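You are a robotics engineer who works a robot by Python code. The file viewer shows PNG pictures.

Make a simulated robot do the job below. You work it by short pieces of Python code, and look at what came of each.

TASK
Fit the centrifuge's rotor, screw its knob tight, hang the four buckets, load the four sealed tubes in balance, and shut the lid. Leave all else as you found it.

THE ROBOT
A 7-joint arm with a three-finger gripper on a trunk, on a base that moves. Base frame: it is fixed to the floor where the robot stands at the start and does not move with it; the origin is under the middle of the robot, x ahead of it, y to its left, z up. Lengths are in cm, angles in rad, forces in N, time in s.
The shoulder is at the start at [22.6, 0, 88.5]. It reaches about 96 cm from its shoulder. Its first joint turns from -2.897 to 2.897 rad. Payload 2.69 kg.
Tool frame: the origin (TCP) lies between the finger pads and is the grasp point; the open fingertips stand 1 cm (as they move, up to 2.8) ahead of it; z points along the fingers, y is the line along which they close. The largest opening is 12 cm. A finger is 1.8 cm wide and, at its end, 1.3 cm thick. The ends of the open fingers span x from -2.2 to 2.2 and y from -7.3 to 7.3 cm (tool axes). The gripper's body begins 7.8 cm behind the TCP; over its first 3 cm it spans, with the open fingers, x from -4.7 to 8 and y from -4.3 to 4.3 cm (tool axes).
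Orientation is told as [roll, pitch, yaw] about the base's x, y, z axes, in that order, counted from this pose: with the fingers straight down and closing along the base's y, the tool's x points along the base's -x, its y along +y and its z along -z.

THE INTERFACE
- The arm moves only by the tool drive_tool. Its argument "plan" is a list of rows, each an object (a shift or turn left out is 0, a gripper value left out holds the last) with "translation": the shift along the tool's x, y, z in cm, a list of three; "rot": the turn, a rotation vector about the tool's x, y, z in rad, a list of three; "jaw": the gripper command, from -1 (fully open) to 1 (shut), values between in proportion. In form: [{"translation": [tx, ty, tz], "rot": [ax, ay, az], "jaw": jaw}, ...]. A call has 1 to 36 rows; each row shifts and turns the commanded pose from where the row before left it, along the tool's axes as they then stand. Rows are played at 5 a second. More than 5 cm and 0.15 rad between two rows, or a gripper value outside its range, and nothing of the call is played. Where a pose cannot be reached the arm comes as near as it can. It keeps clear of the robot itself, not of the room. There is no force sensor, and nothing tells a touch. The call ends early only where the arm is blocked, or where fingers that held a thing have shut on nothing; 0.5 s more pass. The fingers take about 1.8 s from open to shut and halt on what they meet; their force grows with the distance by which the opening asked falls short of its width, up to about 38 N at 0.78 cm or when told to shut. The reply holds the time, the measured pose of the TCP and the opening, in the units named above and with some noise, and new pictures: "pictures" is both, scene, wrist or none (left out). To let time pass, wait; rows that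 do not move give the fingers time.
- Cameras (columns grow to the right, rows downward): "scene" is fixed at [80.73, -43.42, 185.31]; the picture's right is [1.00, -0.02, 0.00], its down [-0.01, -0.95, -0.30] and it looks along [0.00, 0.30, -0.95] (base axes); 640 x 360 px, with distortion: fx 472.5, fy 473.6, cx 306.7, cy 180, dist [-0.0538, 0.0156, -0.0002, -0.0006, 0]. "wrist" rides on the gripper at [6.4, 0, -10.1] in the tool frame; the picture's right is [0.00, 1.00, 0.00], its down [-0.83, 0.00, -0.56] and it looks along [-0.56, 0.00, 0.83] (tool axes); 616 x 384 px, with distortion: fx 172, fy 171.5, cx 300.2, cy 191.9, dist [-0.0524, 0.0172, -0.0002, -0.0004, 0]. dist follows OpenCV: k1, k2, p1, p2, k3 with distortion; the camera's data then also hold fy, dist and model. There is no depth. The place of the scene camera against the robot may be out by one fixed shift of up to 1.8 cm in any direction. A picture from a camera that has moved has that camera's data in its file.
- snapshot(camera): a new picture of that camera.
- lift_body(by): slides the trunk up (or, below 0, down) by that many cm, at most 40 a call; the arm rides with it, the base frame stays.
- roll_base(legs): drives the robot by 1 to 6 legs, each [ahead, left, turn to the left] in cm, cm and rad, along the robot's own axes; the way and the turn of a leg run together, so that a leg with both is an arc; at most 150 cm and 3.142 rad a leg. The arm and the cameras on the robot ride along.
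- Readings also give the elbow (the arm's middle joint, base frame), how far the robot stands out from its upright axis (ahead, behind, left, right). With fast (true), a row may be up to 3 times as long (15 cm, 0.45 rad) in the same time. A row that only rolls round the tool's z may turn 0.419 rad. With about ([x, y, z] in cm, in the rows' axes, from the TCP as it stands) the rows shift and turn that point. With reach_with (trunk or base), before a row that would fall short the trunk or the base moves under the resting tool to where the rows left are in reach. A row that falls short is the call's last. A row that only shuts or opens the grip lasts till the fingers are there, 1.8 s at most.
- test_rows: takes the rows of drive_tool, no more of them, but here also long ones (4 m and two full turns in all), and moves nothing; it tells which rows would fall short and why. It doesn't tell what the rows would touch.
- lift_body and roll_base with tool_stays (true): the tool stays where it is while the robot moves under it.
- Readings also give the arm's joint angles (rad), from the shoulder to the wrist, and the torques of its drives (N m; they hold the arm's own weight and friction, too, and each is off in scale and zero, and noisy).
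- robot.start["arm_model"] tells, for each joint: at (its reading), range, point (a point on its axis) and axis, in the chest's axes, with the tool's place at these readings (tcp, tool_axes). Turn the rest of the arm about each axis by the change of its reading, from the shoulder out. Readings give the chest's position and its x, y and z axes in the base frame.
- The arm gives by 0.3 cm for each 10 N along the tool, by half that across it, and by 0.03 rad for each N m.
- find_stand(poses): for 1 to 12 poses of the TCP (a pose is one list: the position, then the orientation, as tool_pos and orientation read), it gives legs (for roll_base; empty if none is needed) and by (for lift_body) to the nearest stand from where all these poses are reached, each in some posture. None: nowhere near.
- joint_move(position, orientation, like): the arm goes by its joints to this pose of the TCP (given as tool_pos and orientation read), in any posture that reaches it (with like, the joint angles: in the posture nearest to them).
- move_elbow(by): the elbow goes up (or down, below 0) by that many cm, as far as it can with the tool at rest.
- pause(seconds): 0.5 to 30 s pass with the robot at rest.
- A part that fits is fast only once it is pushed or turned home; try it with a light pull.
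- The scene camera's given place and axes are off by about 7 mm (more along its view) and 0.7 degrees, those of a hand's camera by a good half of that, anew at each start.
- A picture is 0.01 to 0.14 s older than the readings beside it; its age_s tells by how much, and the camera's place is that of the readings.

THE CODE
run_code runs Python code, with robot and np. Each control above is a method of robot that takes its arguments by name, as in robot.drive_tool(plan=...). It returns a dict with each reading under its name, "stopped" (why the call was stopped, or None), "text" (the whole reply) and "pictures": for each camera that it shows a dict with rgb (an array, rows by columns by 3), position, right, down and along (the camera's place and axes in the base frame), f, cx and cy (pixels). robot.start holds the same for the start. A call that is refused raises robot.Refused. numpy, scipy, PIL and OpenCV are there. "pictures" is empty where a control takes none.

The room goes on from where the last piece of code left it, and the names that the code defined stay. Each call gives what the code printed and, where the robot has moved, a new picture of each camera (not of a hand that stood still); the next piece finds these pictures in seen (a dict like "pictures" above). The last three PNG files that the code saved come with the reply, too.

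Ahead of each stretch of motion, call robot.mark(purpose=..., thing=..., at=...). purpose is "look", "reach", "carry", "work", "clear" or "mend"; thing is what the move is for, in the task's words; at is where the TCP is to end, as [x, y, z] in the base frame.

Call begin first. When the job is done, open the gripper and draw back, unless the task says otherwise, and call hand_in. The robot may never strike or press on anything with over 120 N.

Request:
begin()

```text
The code runs in /workdir/runs/start0.
clock: 0.0
tool_pos: [54.36, 5.26, 99.92]
orientation: [0.001, 0.001, 0.0]
gripper_width: 12.0
joint angles: [-1.286, 2.016, 0.846, 1.902, 0.843, 2.011, 2.185]
joint torques: [-0.14, 11.48, -6.71, -4.08, 0.01, 0.09, 0.0]
elbow: [34.01, 29.43, 106.15]
trunk travel left (down, up): [-46.2, 15.1]
robot x, y, heading: [-0.2, -0.14, 0.001]
stands out: [59.4, 30.6, 36.6, 30.6]
chest position: [12.51, -0.05, 88.51]
chest axes: [[1.0, 0.0, 0.0], [0.0, 1.0, 0.0], [0.0, 0.0, 1.0]]
at 0 s; pictures: scene, wrist
```

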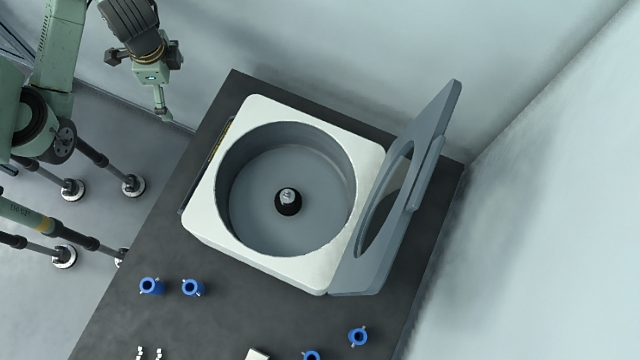

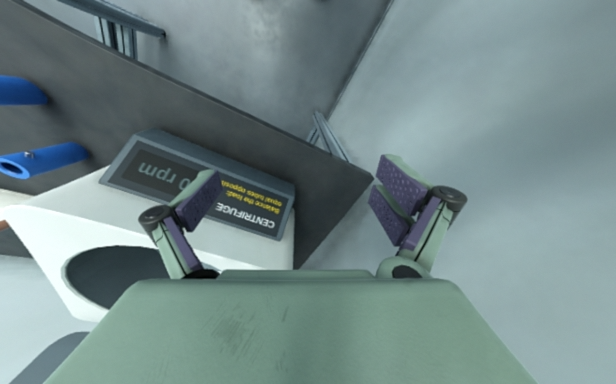

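```python
import cv2, json
from PIL import Image
s=robot.start
for k,v in s.items():
    if k not in('pictures','text'): print(k,v)
for c,p in s['pictures'].items():
    print(c,{k:v for k,v in p.items() if k!='rgb'})
Image.fromarray(s['pictures']['scene']['rgb']).resize((1920,1080),Image.LANCZOS).save('s.png')
Image.fromarray(s['pictures']['wrist']['rgb']).resize((1848,1152),Image.LANCZOS).save('w.png')
```

```text
stopped None
clock 0.0
tool_pos [54.36, 5.26, 99.92]
orientation [0.001, 0.001, 0.0]
gripper_width 12.0
joint angles [-1.286, 2.016, 0.846, 1.902, 0.843, 2.011, 2.185]
joint torques [-0.14, 11.48, -6.71, -4.08, 0.01, 0.09, 0.0]
elbow [34.01, 29.43, 106.15]
trunk travel left (down, up) [-46.2, 15.1]
robot x, y, heading [-0.2, -0.14, 0.001]
stands out [59.4, 30.6, 36.6, 30.6]
chest position [12.51, -0.05, 88.51]
chest axes [[1.0, 0.0, 0.0], [0.0, 1.0, 0.0], [0.0, 0.0, 1.0]]
arm_model {'at': [-1.28578, 2.01551, 0.84631, 1.90241, 0.84369, 2.00992, 2.18498], 'range': [[-2.86234, 2.86234], [-1.15192, 2.16421], [-2.56563, 2.56563], [0.03491, 2.56563], [-2.86234, 2.86234], [-2.00713, 2.00713], [-3.00197, 3.00197]], 'point': [[10.0, 0.0, 10.0], [10.0, 0.0, 0.0], [12.74, 9.36, 4.65], [21.39, 29.48, 17.6], [28.97, 23.29, 24.62], [41.73, 5.18, 35.04], [41.73, 5.18, 28.04]], 'axis': [[0.0, 0.0, -1.0], [0.9597, -0.2811, 0.0], [0.2538, 0.8663, 0.4302], [0.7266, 0.1229, -0.676], [0.5211, -0.7398, 0.4256], [0.8175, 0.5759, 0.0001], [0.0003, -0.0003, -1.0]], 'slides': [False, False, False, False, False, False, False], 'tcp': [41.74, 5.17, 11.5], 'tool_axes': [[-1.0, 0.0005, -0.0003], [0.0005, 1.0, -0.0003], [0.0003, -0.0003, -1.0]]}
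scene {'position': array([ 80.73, -43.42, 185.31]), 'right': array([ 0.9999, -0.0151,  0.    ]), 'down': array([-0.0144, -0.9537, -0.3004]), 'along': array([ 0.0045,  0.3004, -0.9538]), 'f': 472.5, 'cx': 306.7, 'cy': 180.0, 'fy': 473.6, 'dist': array([-0.0538,  0.0156, -0.0002, -0.0006,  0.    ]), 'model': 'radial', 'age_s': 0.092}
wrist {'position': array([ 47.93,   5.27, 110.13]), 'right': array([-0.0046,  1.    , -0.0015]), 'down': array([0.8318, 0.0047, 0.555 ]), 'along': array([ 0.555 ,  0.0012, -0.8318]), 'f': 172.0, 'cx': 300.2, 'cy': 191.9, 'fy': 171.5, 'dist': array([-0.0524,  0.0172, -0.0002, -0.0004,  0.    ]), 'model': 'radial', 'age_s': 0.042}
at 0 s; pictures: s.png, w.png
```

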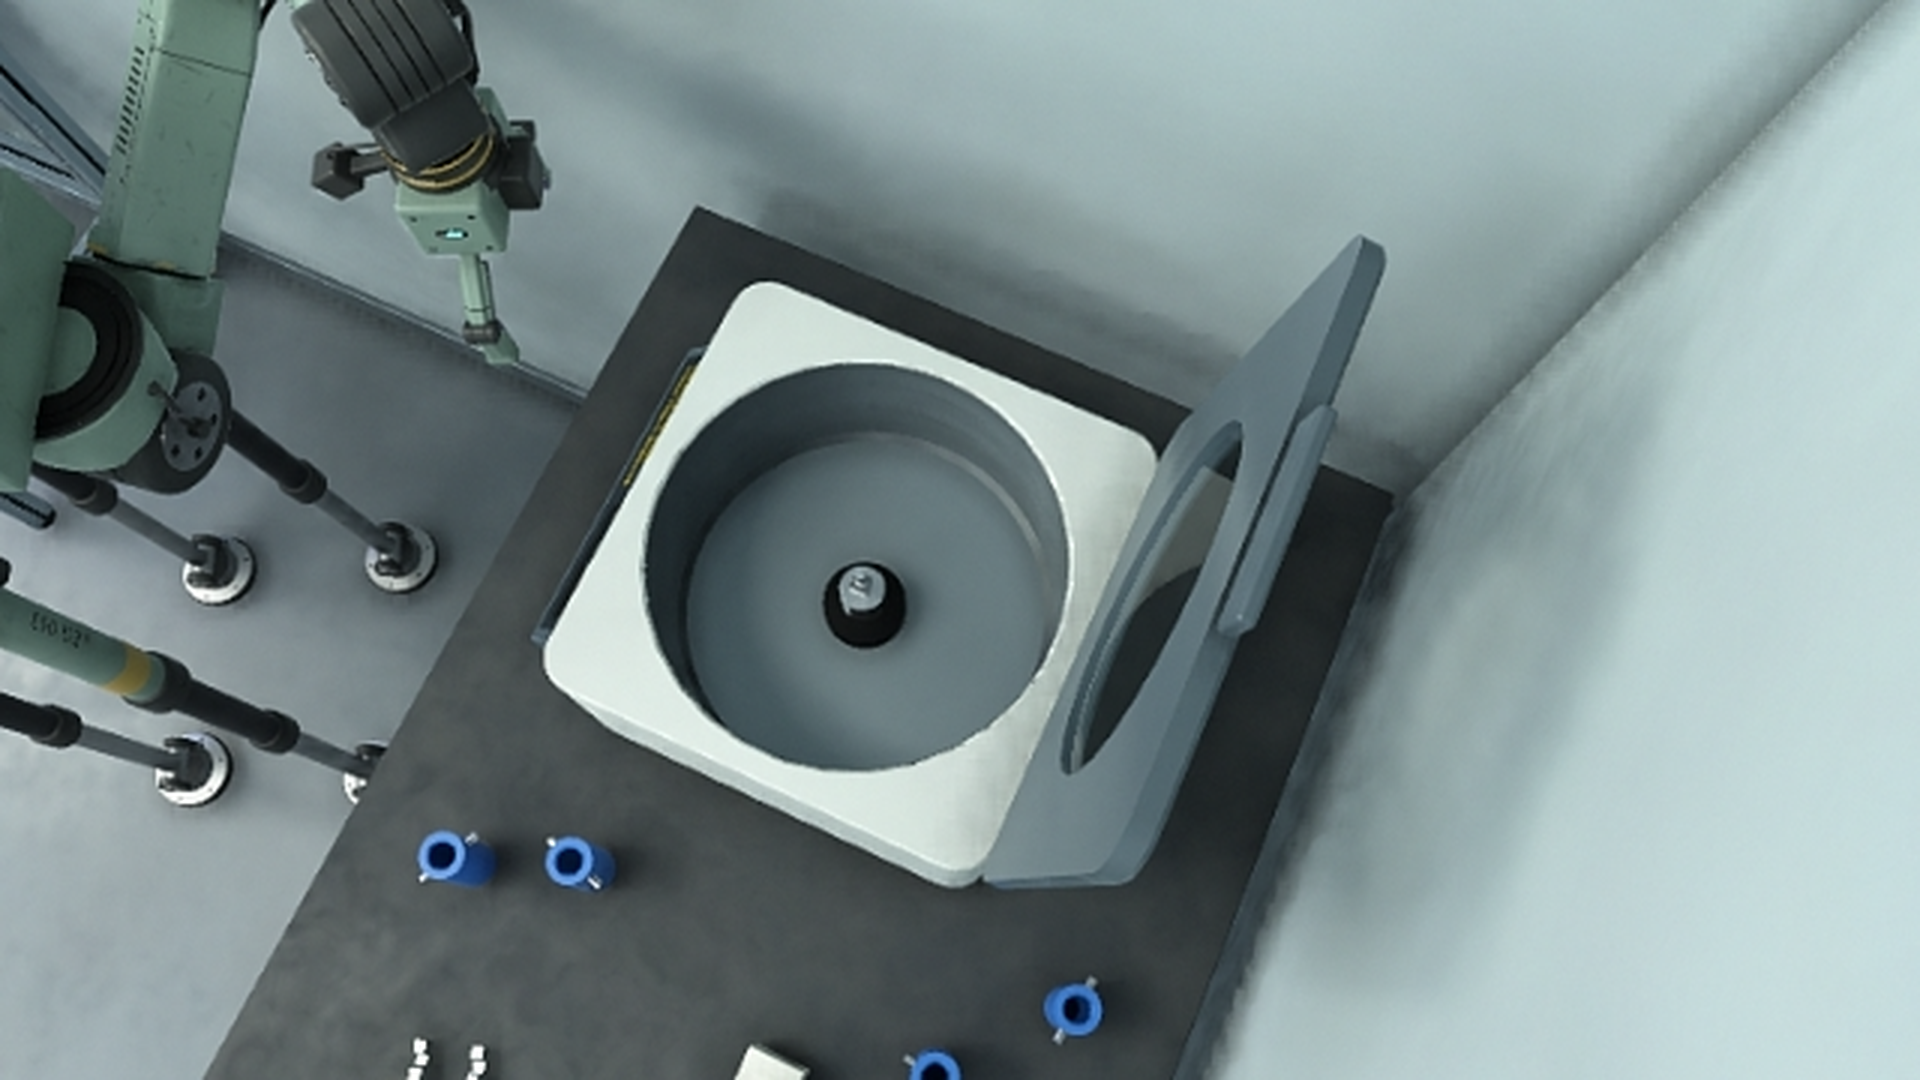

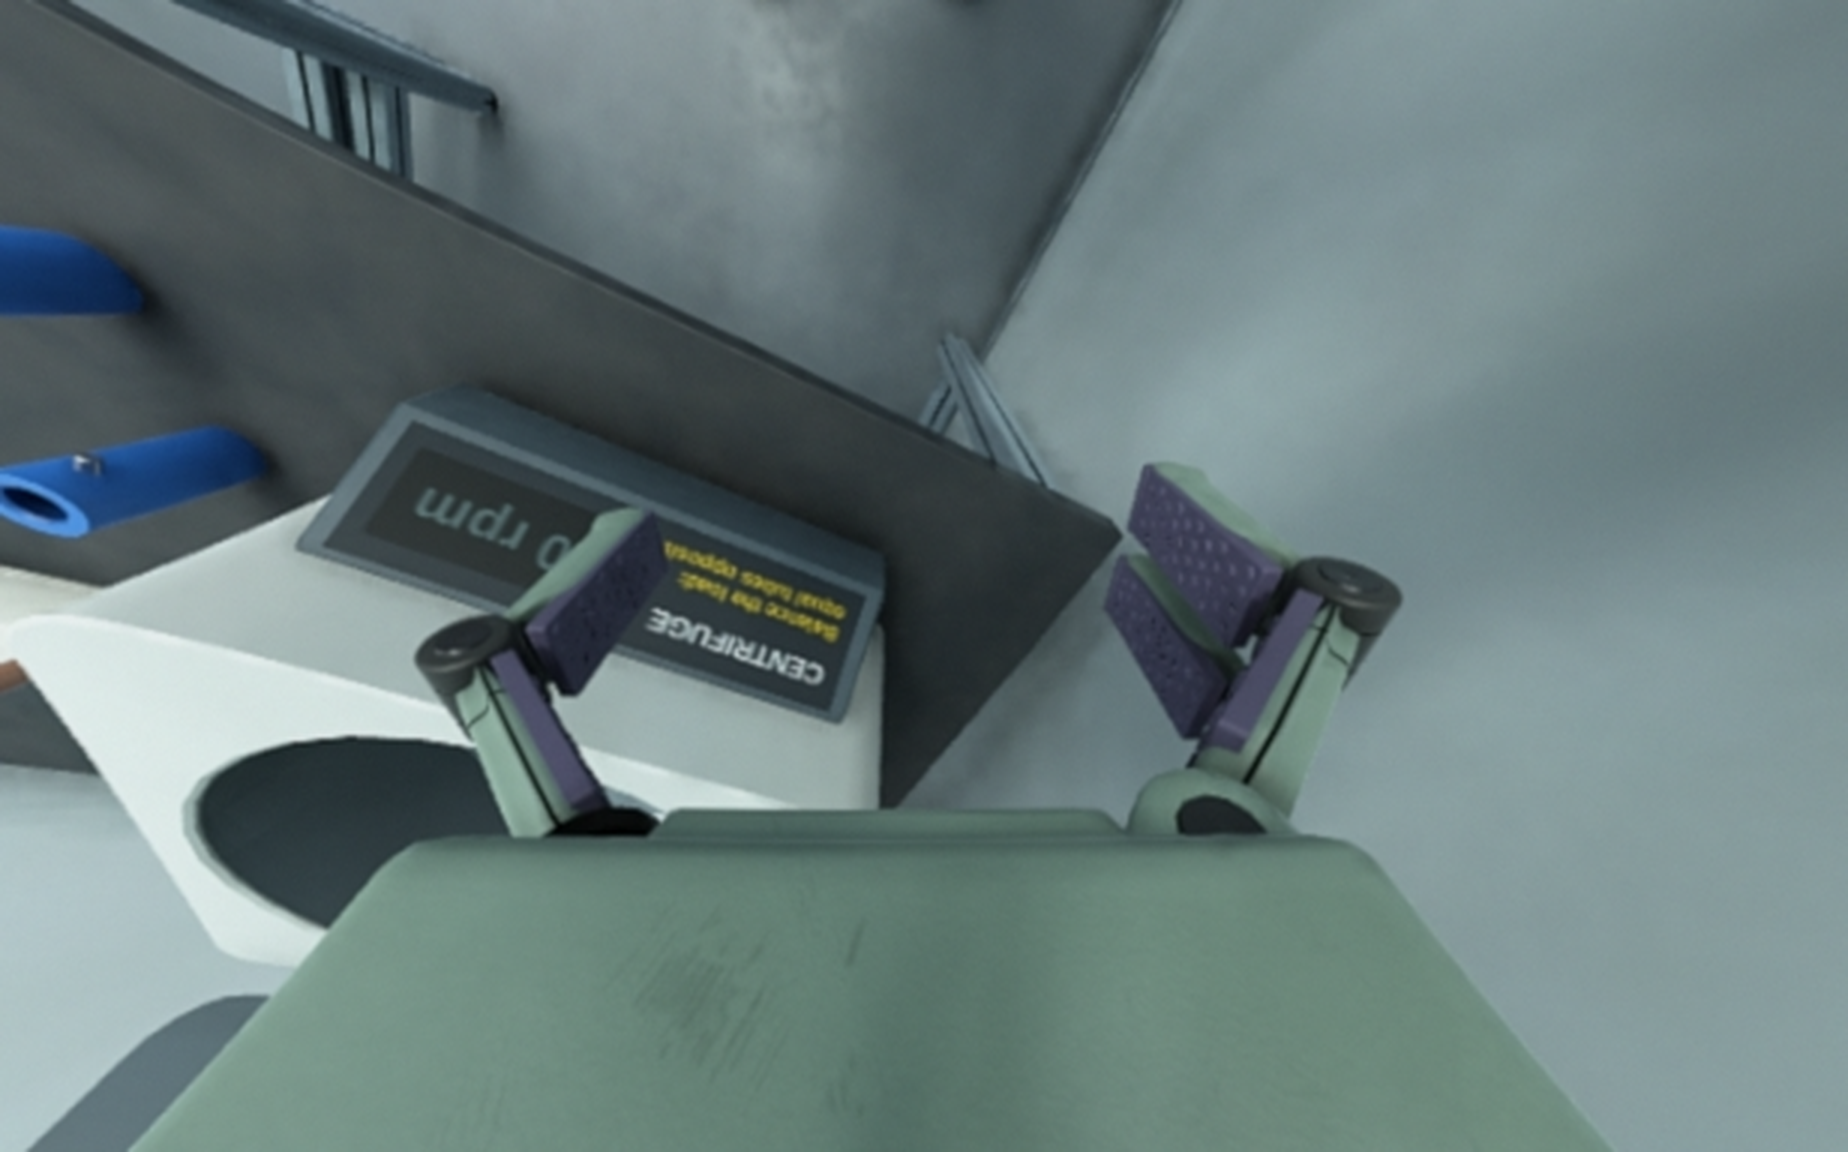

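```python
from scipy.spatial.transform import Rotation as Rot
from scipy.optimize import least_squares
np.set_printoptions(precision=3,suppress=True,linewidth=150)
def K(p): return np.array([[p['f'],0,p['cx']],[0,p['fy'],p['cy']],[0,0,1.]])
def Rc(p): return np.array([p['right'],p['down'],p['along']]).T
def ray(p,uv):
    x=cv2.undistortPointsIter(np.array([[uv]],float),K(p),np.array(p['dist']),None,None,(3,100,1e-9))[0,0]
    d=Rc(p)@np.array([x[0],x[1],1]); return np.array(p['position'],float),d/np.linalg.norm(d)
def onz(p,uv,z):
    o,d=ray(p,uv); return o+d*(z-o[2])/d[2]
def proj(p,P):
    P=np.atleast_2d(np.array(P,float)); c=(P-p['position'])@Rc(p)
    return cv2.projectPoints(c,np.zeros(3),np.zeros(3),K(p),np.array(p['dist']))[0][:,0]
def tri(*obs):
    A=np.zeros((3,3));b=np.zeros(3);R=[ray(p,uv) for p,uv in obs]
    for o,d in R:
        M=np.eye(3)-np.outer(d,d);A+=M;b+=M@o
    P=np.linalg.solve(A,b)
    return P,[round(float(np.linalg.norm(np.cross(P-o,d))),2) for o,d in R]
def u3(x,y,k=3): return ((x+.5)/k-.5,(y+.5)/k-.5)
def crop(p,box,k,name,gain=1.0,grid=True):
    im=p['rgb'] if isinstance(p,dict) else p
    x0,y0,x1,y1=box
    c=cv2.resize(np.clip(im[y0:y1,x0:x1].astype(np.float32)*gain,0,255),None,fx=k,fy=k,interpolation=cv2.INTER_CUBIC).clip(0,255).astype(np.uint8).copy()
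    if grid:
        st=10 if k>=6 else (20 if k>=4 else 50)
        for x in range((x0//st+1)*st,x1,st):
            X=int((x-x0+.5)*k); cv2.line(c,(X,0),(X,8),(255,0,0),1); cv2.putText(c,str(x),(X-12,20),0,.4,(255,60,0),1)
        for y in range((y0//st+1)*st,y1,st):
            Y=int((y-y0+.5)*k); cv2.line(c,(0,Y),(8,Y),(255,0,0),1); cv2.putText(c,str(y),(10,Y+4),0,.4,(255,60,0),1)
    if name: Image.fromarray(c).save(name)
    return c
S0=s['pictures']['scene'];W0=s['pictures']['wrist']
print('table corner',tri((S0,u3(698,207)),(W0,u3(1120,535))))
print('bucket2 top',tri((S0,u3(570,860)),(W0,u3(35,503))))
print('panel corner',tri((S0,u3(535,640)),(W0,u3(410,405))))
# average of several scene pictures
def avg(cam,n=8):
    ps=[robot.snapshot(camera=cam)['pictures'][cam] for i in range(n)]
    p=dict(ps[-1]); p['rgb']=np.mean([q['rgb'].astype(np.float32) for q in ps],0)
    for k in('position','right','down','along'): p[k]=np.mean([q[k] for q in ps],0)
    return p
SA=avg('scene',8)
crop(SA,(260,170,320,230),16,'a.png')
crop(SA,(110,260,390,360),6,'b.png')
print(robot.snapshot(camera='scene')['text'])
```

```text
table corner (array([63.225, 18.553, 82.228]), [0.3, 0.3])
bucket2 top (array([ 57.873, -34.841,  88.768]), [0.58, 0.58])
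panel corner (array([ 53.819, -18.83 ,  85.612]), [0.73, 0.73])
taken
at 0 s; pictures: a.png, b.png
```

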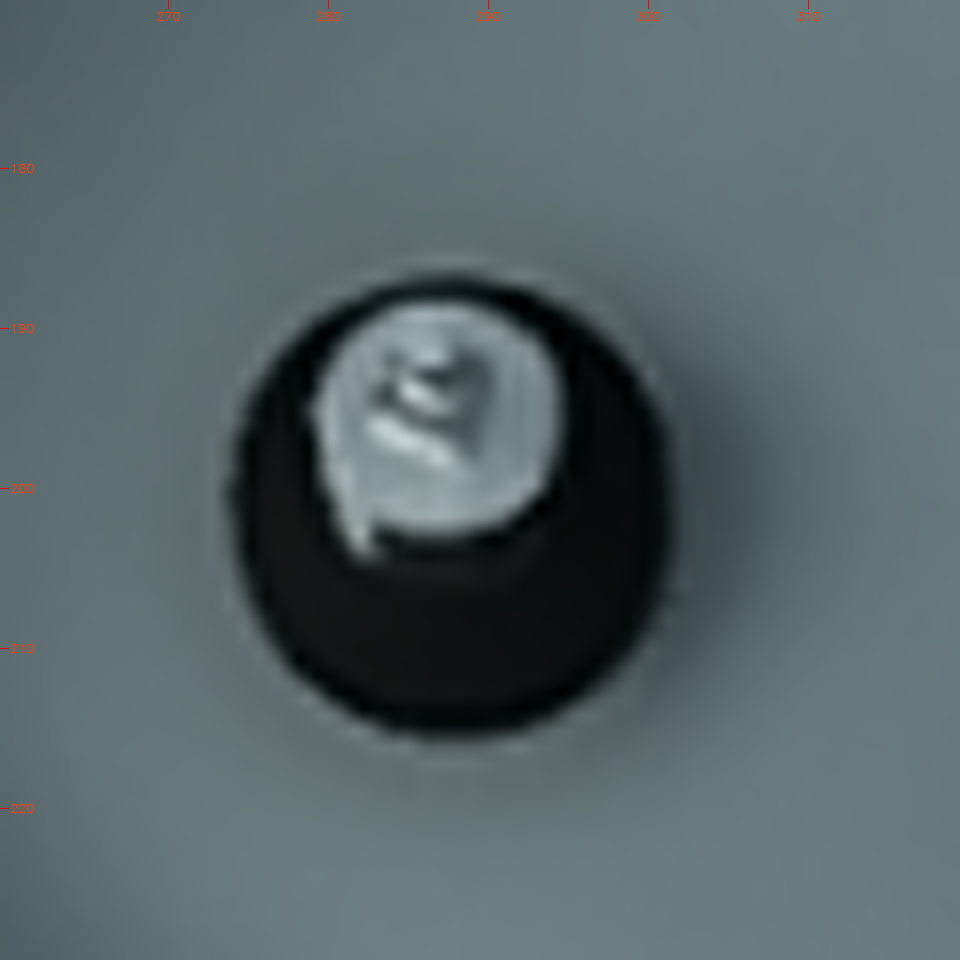

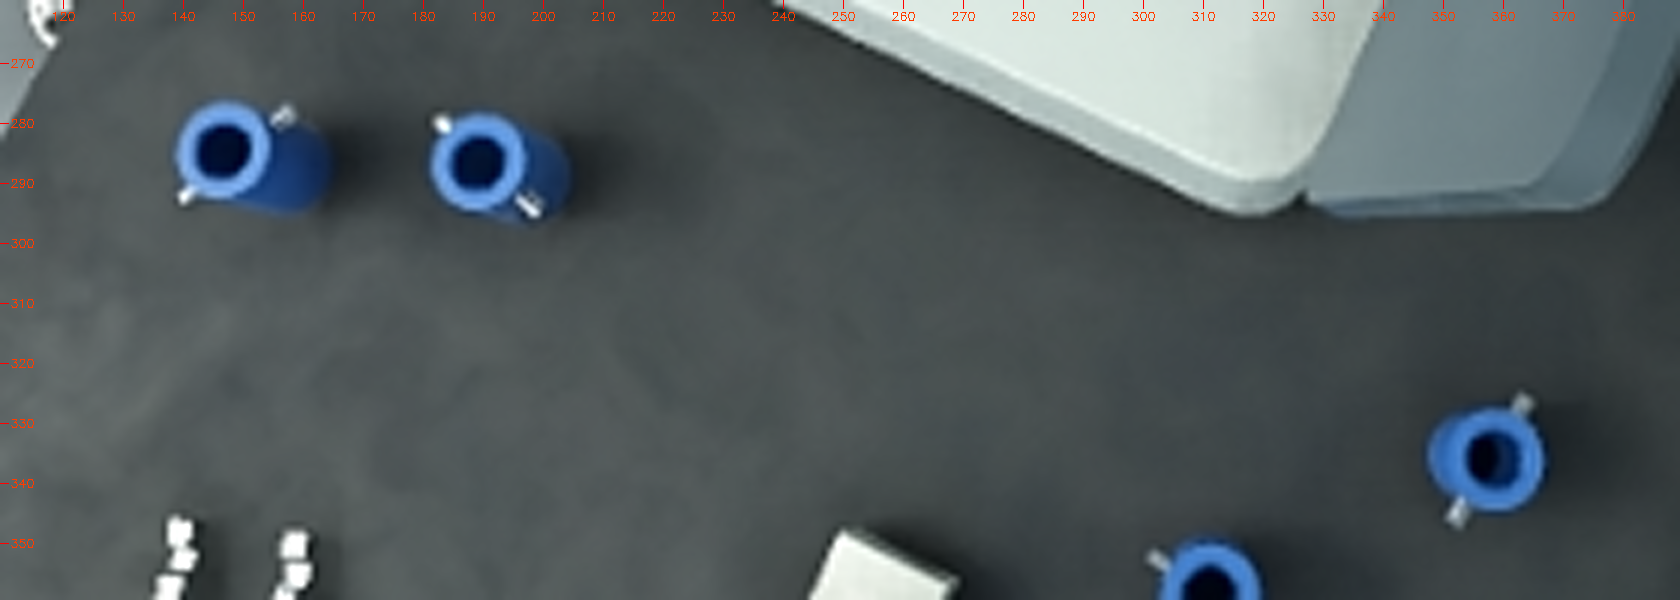

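```python
for n,uv,z in [('tc',u3(698,207),82),('tedge',u3(205,1078),82),('tback',u3(1395,495),82),('tback2',u3(1175,1078),82),
 ('b1',(146.3,284.3),89),('b2',(188.8,286.2),89),('b3',(358.3,335.8),89),('b4',(310.7,357.5),89),('fork1',(139,348),85),('fork2',(158,350),85),('rack',(251,348),86),('rack2',(269,356),86),
 ('spindle',(286.3,192),92),('c1',u3(755,275),95),('c2',u3(535,670),95),('c3',u3(975,885),95),('c4',u3(1165,440),95),
 ('foot',u3(400,555),0),('foot',u3(378,775),0),('foot',u3(218,570),0),('foot',u3(193,770),0),('wall',u3(225,245),0),('wall',u3(580,405),0)]:
    print(n,onz(S0,uv,z))
print(robot.find_stand(poses=[[76,-16,92,0,0,0],[45,-58,88,0,0,0],[91,-45,88,0,0,0],[62,-62,92,0,0,0]]))
```

```text
tc [63.172 18.345 82.   ]
tedge [ 30.911 -49.156  82.   ]
tback [118.098  -7.703  82.   ]
tback2 [ 98.128 -49.828  82.   ]
b1 [ 48.564 -34.571  89.   ]
b2 [ 57.197 -35.022  89.   ]
b3 [ 90.763 -44.984  89.   ]
b4 [ 81.423 -48.826  89.   ]
fork1 [ 46.726 -46.9    85.   ]
fork2 [ 50.633 -47.303  85.   ]
rack [ 69.565 -47.036  86.   ]
rack2 [ 73.168 -48.594  86.   ]
spindle [ 76.941 -16.547  92.   ]
c1 [69.639  4.998 95.   ]
c2 [ 55.858 -23.395  95.   ]
c3 [ 84.177 -37.428  95.   ]
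c4 [97.965 -7.997 95.   ]
foot [ 9.921 14.006  0.   ]
foot [  9.793 -16.14    0.   ]
foot [-15.325  12.216   0.   ]
foot [-15.093 -15.28    0.   ]
wall [-21.281  62.582   0.   ]
wall [33.555 35.84  -0.   ]
{'stopped': None, 'text': 'legs: [[22.5, -22.5, 0.0]]\nby: 0.0', 'legs': [[22.5, -22.5, 0.0]], 'by': 0.0, 'pictures': {}}
at 0 s; pictures: scene, wrist
```

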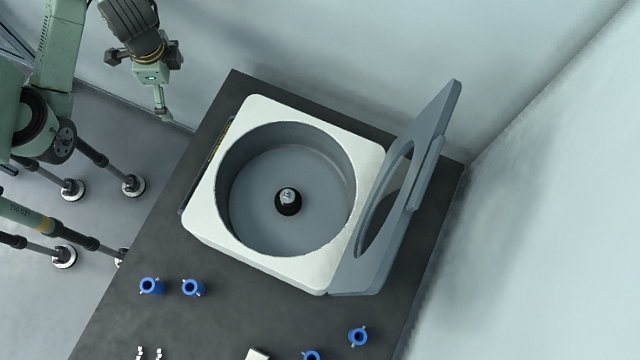

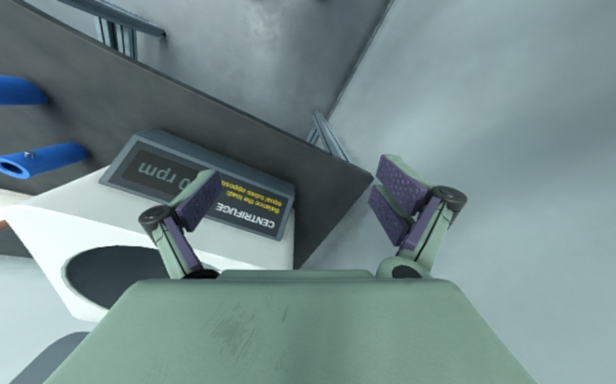

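```python
TH=-0.446
U=np.array([np.cos(TH),np.sin(TH),0]);V=np.array([-np.sin(TH),np.cos(TH),0]);Z=np.array([0,0,1.])
def T(u,v,z): return U*u+V*v+Z*z
def uvz(P): return np.array([P@U,P@V,P[2]])
print('table foot',uvz(onz(W0,u3(490,100),0)))
robot.mark(purpose='reach',thing='rotor',at=[round(float(x),1) for x in T(66.4,-2.7,114)])
r=robot.lift_body(by=14); print(r['text'])
r=robot.roll_base(legs=[[10.1,-10.4,TH]]); print(r['text'])
W1=avg('wrist',6)
crop(W1,(0,0,616,384),3,'w.png')
```

```text
table foot [ 52.276 -43.593   0.   ]
clock: 2.3
tool_pos: [54.39, 5.13, 114.03]
orientation: [0.001, 0.001, 0.0]
gripper_width: 12.0
joint angles: [-1.286, 2.016, 0.846, 1.901, 0.843, 2.011, 2.185]
joint torques: [0.18, 12.01, -6.67, -4.45, -0.1, 0.18, 0.01]
elbow: [34.01, 29.45, 120.07]
trunk travel left (down, up): [-60.2, 1.1]
robot x, y, heading: [-0.2, -0.14, 0.001]
stands out: [59.4, 30.6, 36.6, 30.6]
chest position: [12.76, 0.02, 102.42]
chest axes: [[1.0, 0.0, -0.0001], [0.0, 1.0, 0.0], [0.0001, 0.0, 1.0]]
clock: 4.3
tool_pos: [58.72, -31.04, 113.96]
orientation: [-0.001, 0.001, -0.446]
gripper_width: 12.0
joint angles: [-1.286, 2.018, 0.846, 1.901, 0.843, 2.011, 2.185]
joint torques: [0.05, 11.45, -6.65, -4.44, -0.03, 0.09, -0.01]
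elbow: [50.97, -0.61, 119.97]
trunk travel left (down, up): [-60.1, 1.2]
robot x, y, heading: [7.71, -12.14, -0.446]
stands out: [59.4, 30.6, 36.6, 30.6]
chest position: [18.88, -17.64, 102.52]
chest axes: [[0.902, -0.4317, -0.0002], [0.4317, 0.902, 0.0003], [0.0, -0.0003, 1.0]]
at 4 s; pictures: scene, wrist, w.png
```

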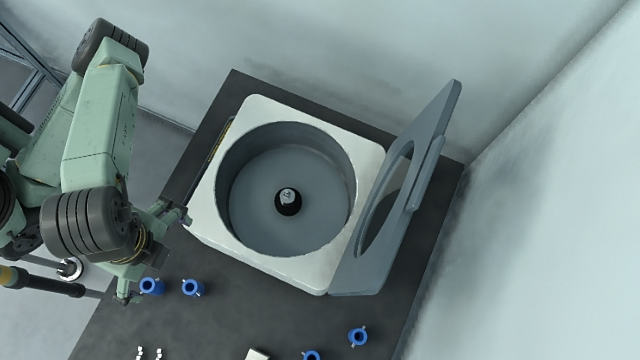

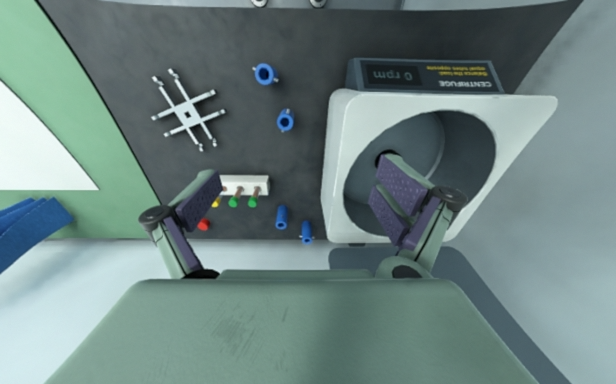

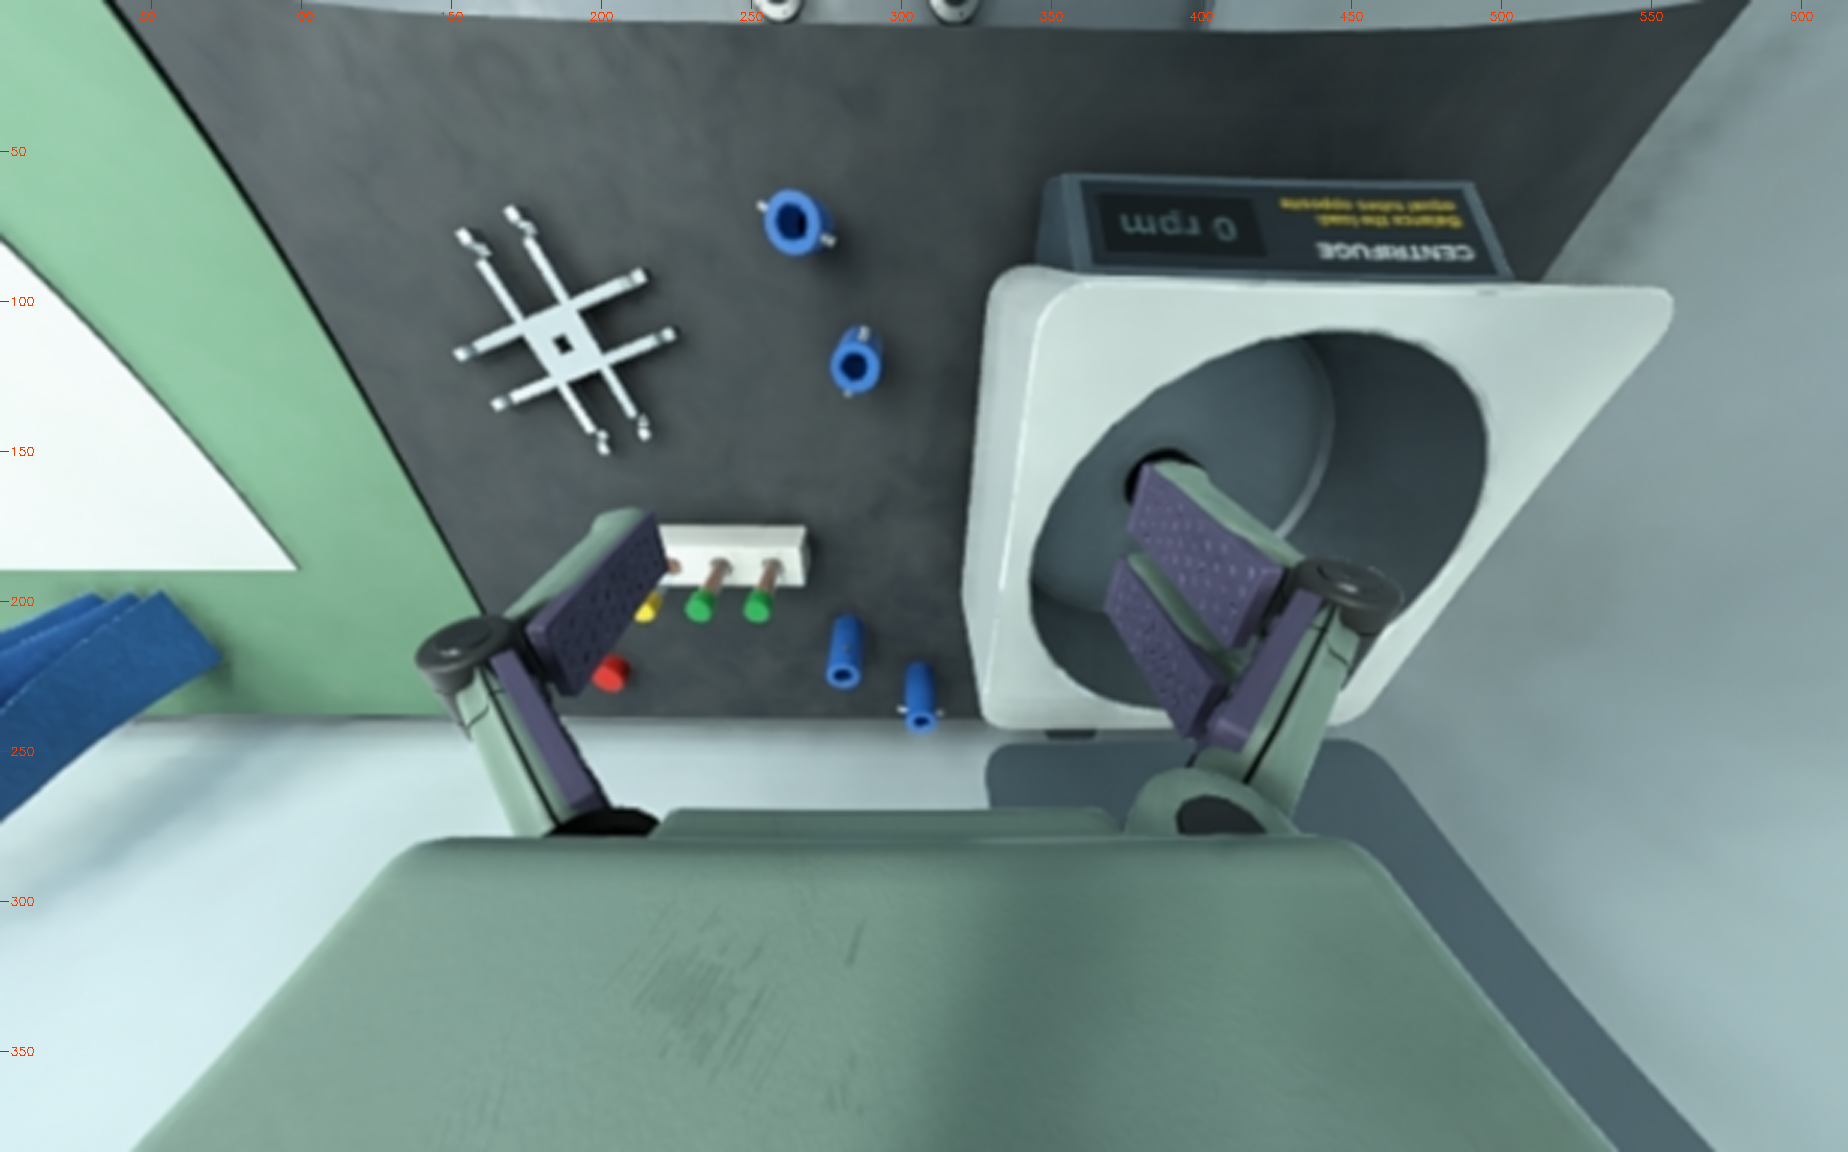

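```python
crop(W1,(140,55,240,160),10,'a.png')
crop(W1,(190,165,325,250),10,'b.png')
for n,a,b in [('b1',(146.3,284.3),u3(792,222)),('b2',(188.8,286.2),u3(854,367)),('b3',(358.3,335.8),u3(921,721)),('b4',(310.7,357.5),u3(843,675)),
 ('f1',(139,348),u3(639,275)),('f2',(158.5,350),u3(668,334)),('rack',(250.5,347.5),u3(803,546)),('rack2',(269,356),u3(805,585))]:
    P,e=tri((S0,a),(W1,b));print(n,P,uvz(P),e)
P,e=tri((W0,u3(35,503)),(W1,u3(854,367)));print('b2 ww',P,uvz(P),e)
print('rotor',uvz(onz(W1,u3(562,343),84)),'knob',uvz(onz(W1,u3(610,676),84)))
```

```text
b1 [ 49.04  -34.106  88.878] [58.955 -9.616 88.878] [0.68, 0.68]
b2 [ 57.685 -34.573  89.611] [66.955 -6.308 89.611] [0.6, 0.6]
b3 [ 90.954 -44.587  88.879] [101.29   -0.992  88.879] [0.44, 0.44]
b4 [ 81.651 -48.449  89.126] [94.563 -8.489 89.126] [0.43, 0.43]
f1 [ 46.158 -46.76   81.621] [ 61.814 -22.275  81.621] [0.6, 0.6]
f2 [ 50.408 -47.128  82.269] [ 65.807 -20.774  82.269] [0.54, 0.54]
rack [ 69.706 -46.504  84.921] [ 82.947 -11.887  84.921] [0.59, 0.59]
rack2 [ 73.364 -48.29   85.134] [ 87.017 -11.92   85.134] [0.43, 0.43]
b2 ww [ 58.191 -34.163  88.914] [67.236 -5.72  88.914] [0.08, 0.08]
rotor [ 66.338 -27.562  84.   ] knob [100.165 -34.481  84.   ]
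at 4 s; pictures: a.png, b.png
```

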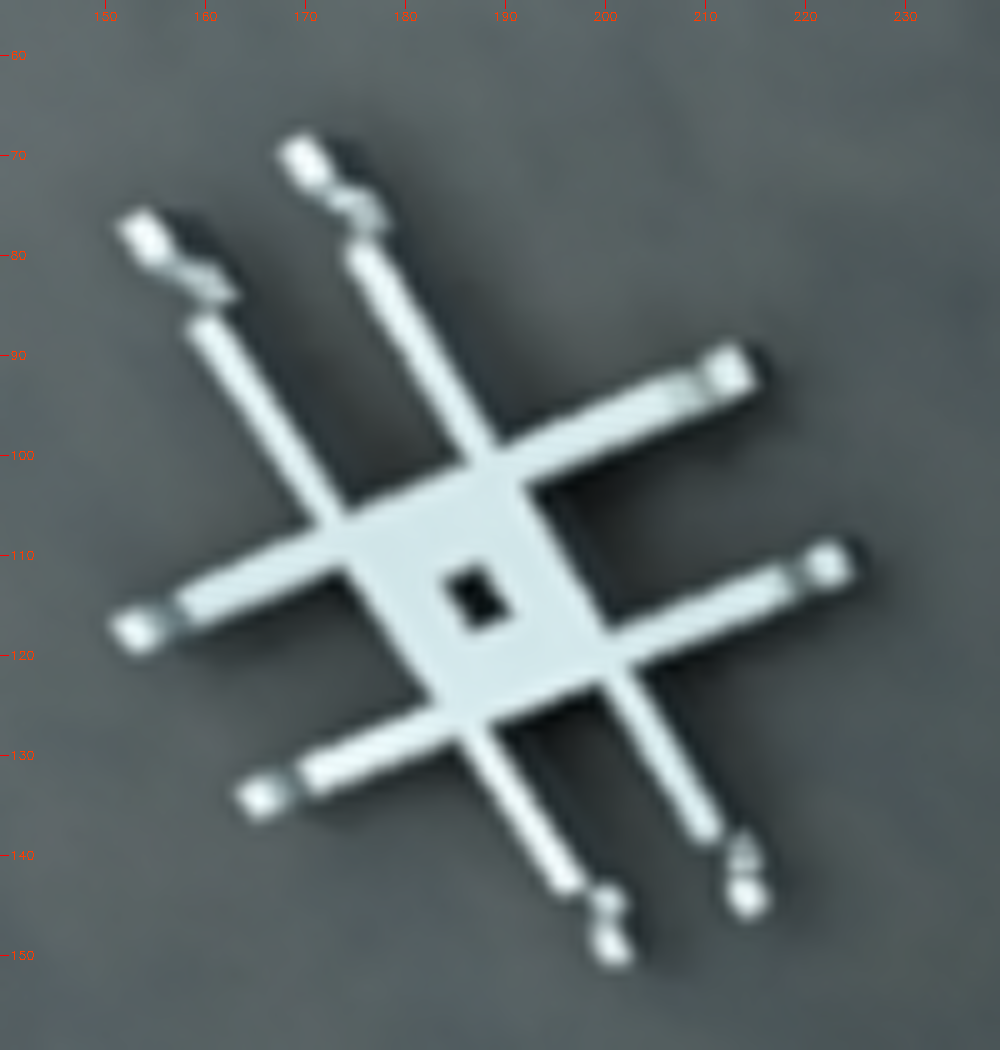

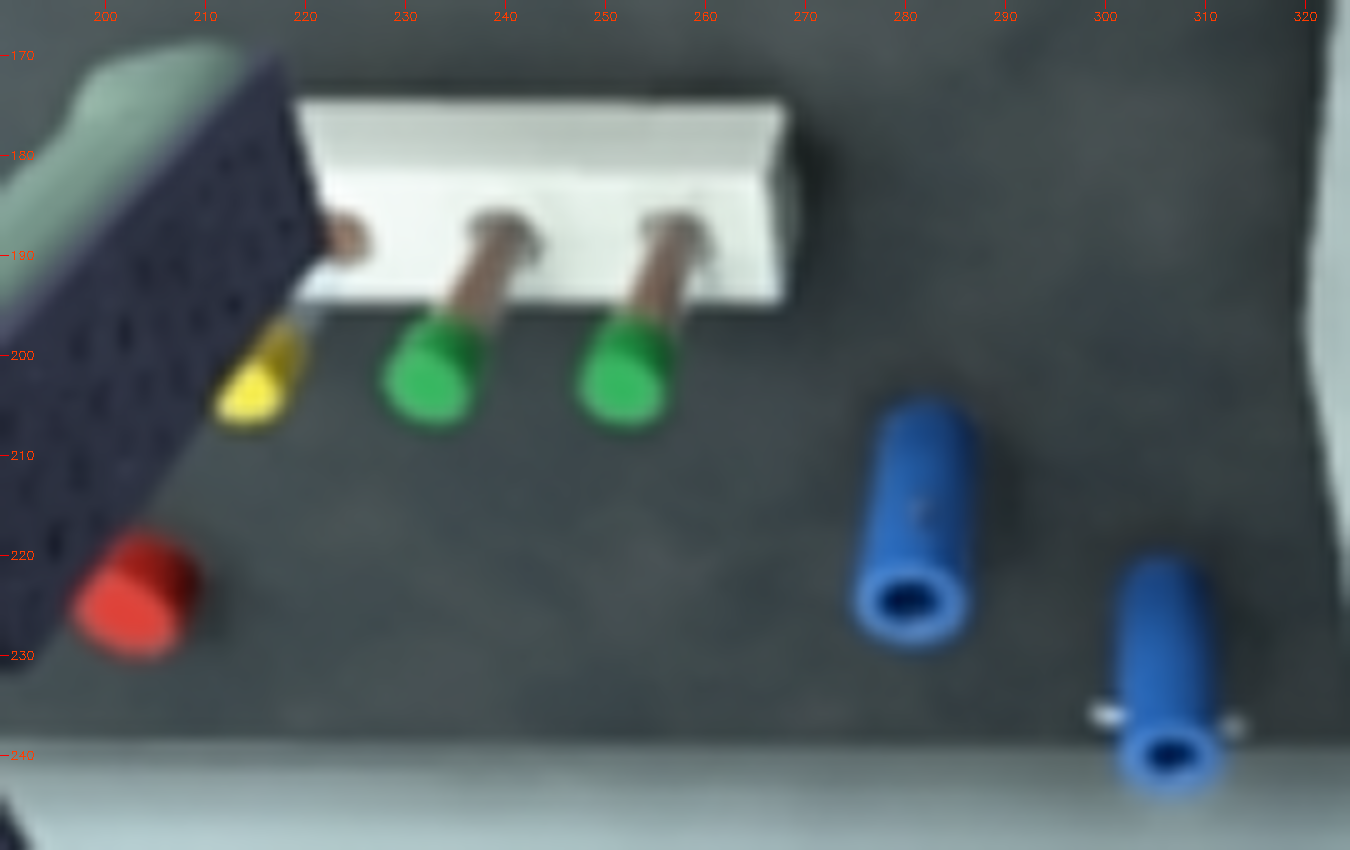

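```python
R0=np.diag([-1.,1,-1])
def Rof(o): return Rot.from_euler('xyz',o).as_matrix()@R0
def oof(R): return Rot.from_matrix(R@R0.T).as_euler('xyz')
def RY(deg): return Rof([0,0,TH+np.radians(deg)])
def rv(v): return Rot.from_rotvec(v).as_matrix()
last=r
CMD=[np.array(r['tool_pos'],float),Rof(r['orientation'])]
def mkrows(wps,start=None,step=4.0,astep=0.14):
    # wps: (P,R,jaw or None[,step]); straight pieces, jaw ramps along each piece
    P,R=(CMD if start is None else start); rows=[]; j0=JAW[0]
    for w in wps:
        P1,R1,j=w[:3]; st=w[3] if len(w)>3 else step
        P1=np.array(P1,float); dv=Rot.from_matrix(R.T@R1).as_rotvec()
        n=max(1,int(np.ceil(np.linalg.norm(P1-P)/st-1e-6)),int(np.ceil(np.linalg.norm(dv)/astep-1e-6)))
        Rk=R
        for k in range(n):
            row={'translation':[float(x) for x in Rk.T@(P1-P)/n],'rot':[float(x) for x in dv/n]}
            if j is not None: row['jaw']=float(j)
            rows.append(row); Rk=Rk@rv(dv/n)
        P,R=P1,R1
    return rows,P,R
JAW=[-1]
def jw(w): return float(np.clip(1-w/6.,-1,1))
def show(r):
    o=np.array(r['orientation']);print('t',r['clock'],'uvz',uvz(np.array(r['tool_pos'])),'rp',o[:2],'yawT %.2f'%np.degrees(o[2]-TH),'w',r['gripper_width'],'err',uvz(np.array(r['tool_pos'])-CMD[0]),'stop',r['stopped']);print('   q',r['joint angles'],'tau',r['joint torques'],'elbow',uvz(np.array(r['elbow'])))
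def go(wps,**kw):
    global last
    a={k:kw.pop(k) for k in('step','astep') if k in kw}
    rows,P,R=mkrows(wps,**a)
    for i in range(0,len(rows),36):
        r=robot.drive_tool(plan=rows[i:i+36],**kw); last=r
        if r['stopped']:
            print(r['text']); CMD[0]=np.array(r['tool_pos'],float);CMD[1]=Rof(r['orientation']);show(r);return r
    CMD[0],CMD[1]=P,R; show(r); return r
def test(wps,start=None):
    rows,P,R=mkrows(wps,start=start,step=400,astep=3.2); print(robot.test_rows(plan=rows)['text'])
def grip(j):
    global last
    r=robot.drive_tool(plan=[{'jaw':float(j)}]); last=r; show(r); return r
def mark(p,t,P): robot.mark(purpose=p,thing=t,at=[round(float(x),1) for x in P])
# nominal mount, from the first pictures
Rt=Rof(r['orientation']); print(Rt.T@(W1['position']-r['tool_pos']),'\n',Rt.T@Rc(W1))
Rt0=Rof(s['orientation']); print(Rt0.T@(W0['position']-s['tool_pos']),'\n',Rt0.T@Rc(W0))
for i in range(3):
    q=robot.snapshot(camera='wrist')['pictures']['wrist'];print(q['position'],q['right'],q['along'])
c=uvz(onz(W1,(187.2,114.3),82.2));print(c)
test([(T(66.5,-18,104),RY(-13),None),(T(66.8,-28.2,93),RY(-24.4),None),(T(66.8,-28.2,83),RY(-24.4),None)])
```

```text
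[  6.348  -0.015 -10.134] 
 [[ 0.004 -0.83  -0.557]
 [ 1.     0.004  0.003]
 [ 0.    -0.557  0.83 ]]
[  6.44    0.02  -10.204] 
 [[ 0.005 -0.831 -0.556]
 [ 1.     0.005  0.   ]
 [ 0.003 -0.556  0.831]]
[ 53.   -28.31 124.1 ] [ 0.427  0.904 -0.001] [ 0.502 -0.238 -0.831]
[ 53.   -28.31 124.1 ] [ 0.427  0.904 -0.001] [ 0.502 -0.238 -0.831]
[ 53.   -28.31 124.1 ] [ 0.427  0.904 -0.001] [ 0.502 -0.238 -0.831]
[ 66.686 -28.654  82.2  ]
every row is in reach
at 4 s; pictures: scene, wrist
```

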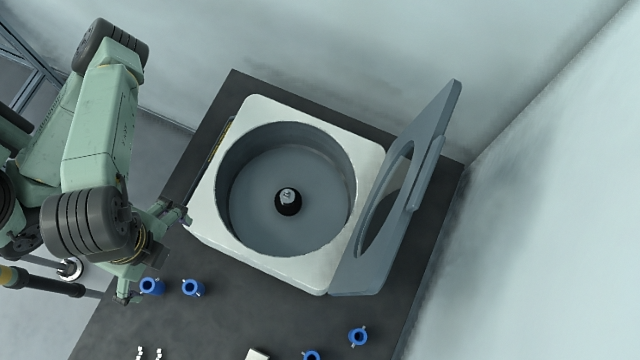

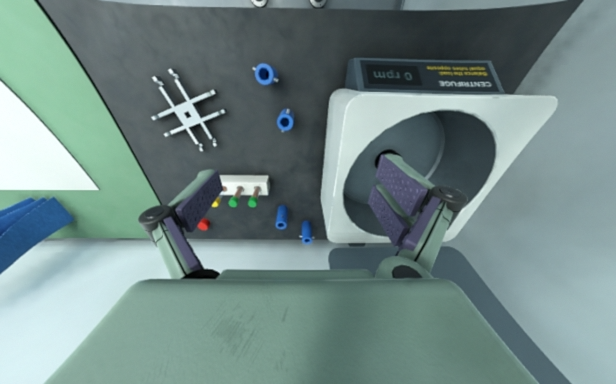

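```python
VIEWS={}
def view(n,k=6):
    p=avg('wrist',k); p['tool']=np.array(last['tool_pos'],float); p['Rt']=Rof(last['orientation']); p['w']=last['gripper_width']; p['cmd']=(CMD[0].copy(),CMD[1].copy()); VIEWS[n]=p; return p
W0=dict(W0);W0['tool']=np.array(s['tool_pos']);W0['Rt']=Rt0;W1['tool']=np.array(r['tool_pos']);W1['Rt']=Rt
VIEWS[0]=W0;VIEWS[1]=W1
mark('reach','rotor',T(66.8,-28.2,92))
go([(T(66.6,-16,103),RY(-12),None)]); W2=view(2)
go([(T(66.8,-28.2,92),RY(-24.4),None)]); W3=view(3)
crop(W2,(0,0,616,300),3,'a.png');crop(W3,(0,0,616,300),3,'b.png');
```

```text
t 5.8 uvz [ 66.636 -15.968 102.9  ] rp [ 0.001 -0.004] yawT -11.92 w 12.0 err [ 0.036  0.032 -0.1  ] stop None
   q [-0.99, 1.988, 1.054, 2.143, 0.939, 1.731, 2.032] tau [-0.6, 10.62, -7.5, -4.47, -0.08, 0.04, 0.05] elbow [ 54.958  17.476 118.73 ]
t 7.3 uvz [ 66.748 -28.14   91.9  ] rp [0.002 0.   ] yawT -24.41 w 12.0 err [-0.052  0.06  -0.1  ] stop None
   q [-0.579, 1.885, 1.356, 2.159, 1.194, 1.569, 1.955] tau [-0.32, 11.97, -8.72, -2.54, 0.1, -0.01, -0.03] elbow [ 64.982   8.148 114.22 ]
at 7 s; pictures: scene, wrist, a.png, b.png
```

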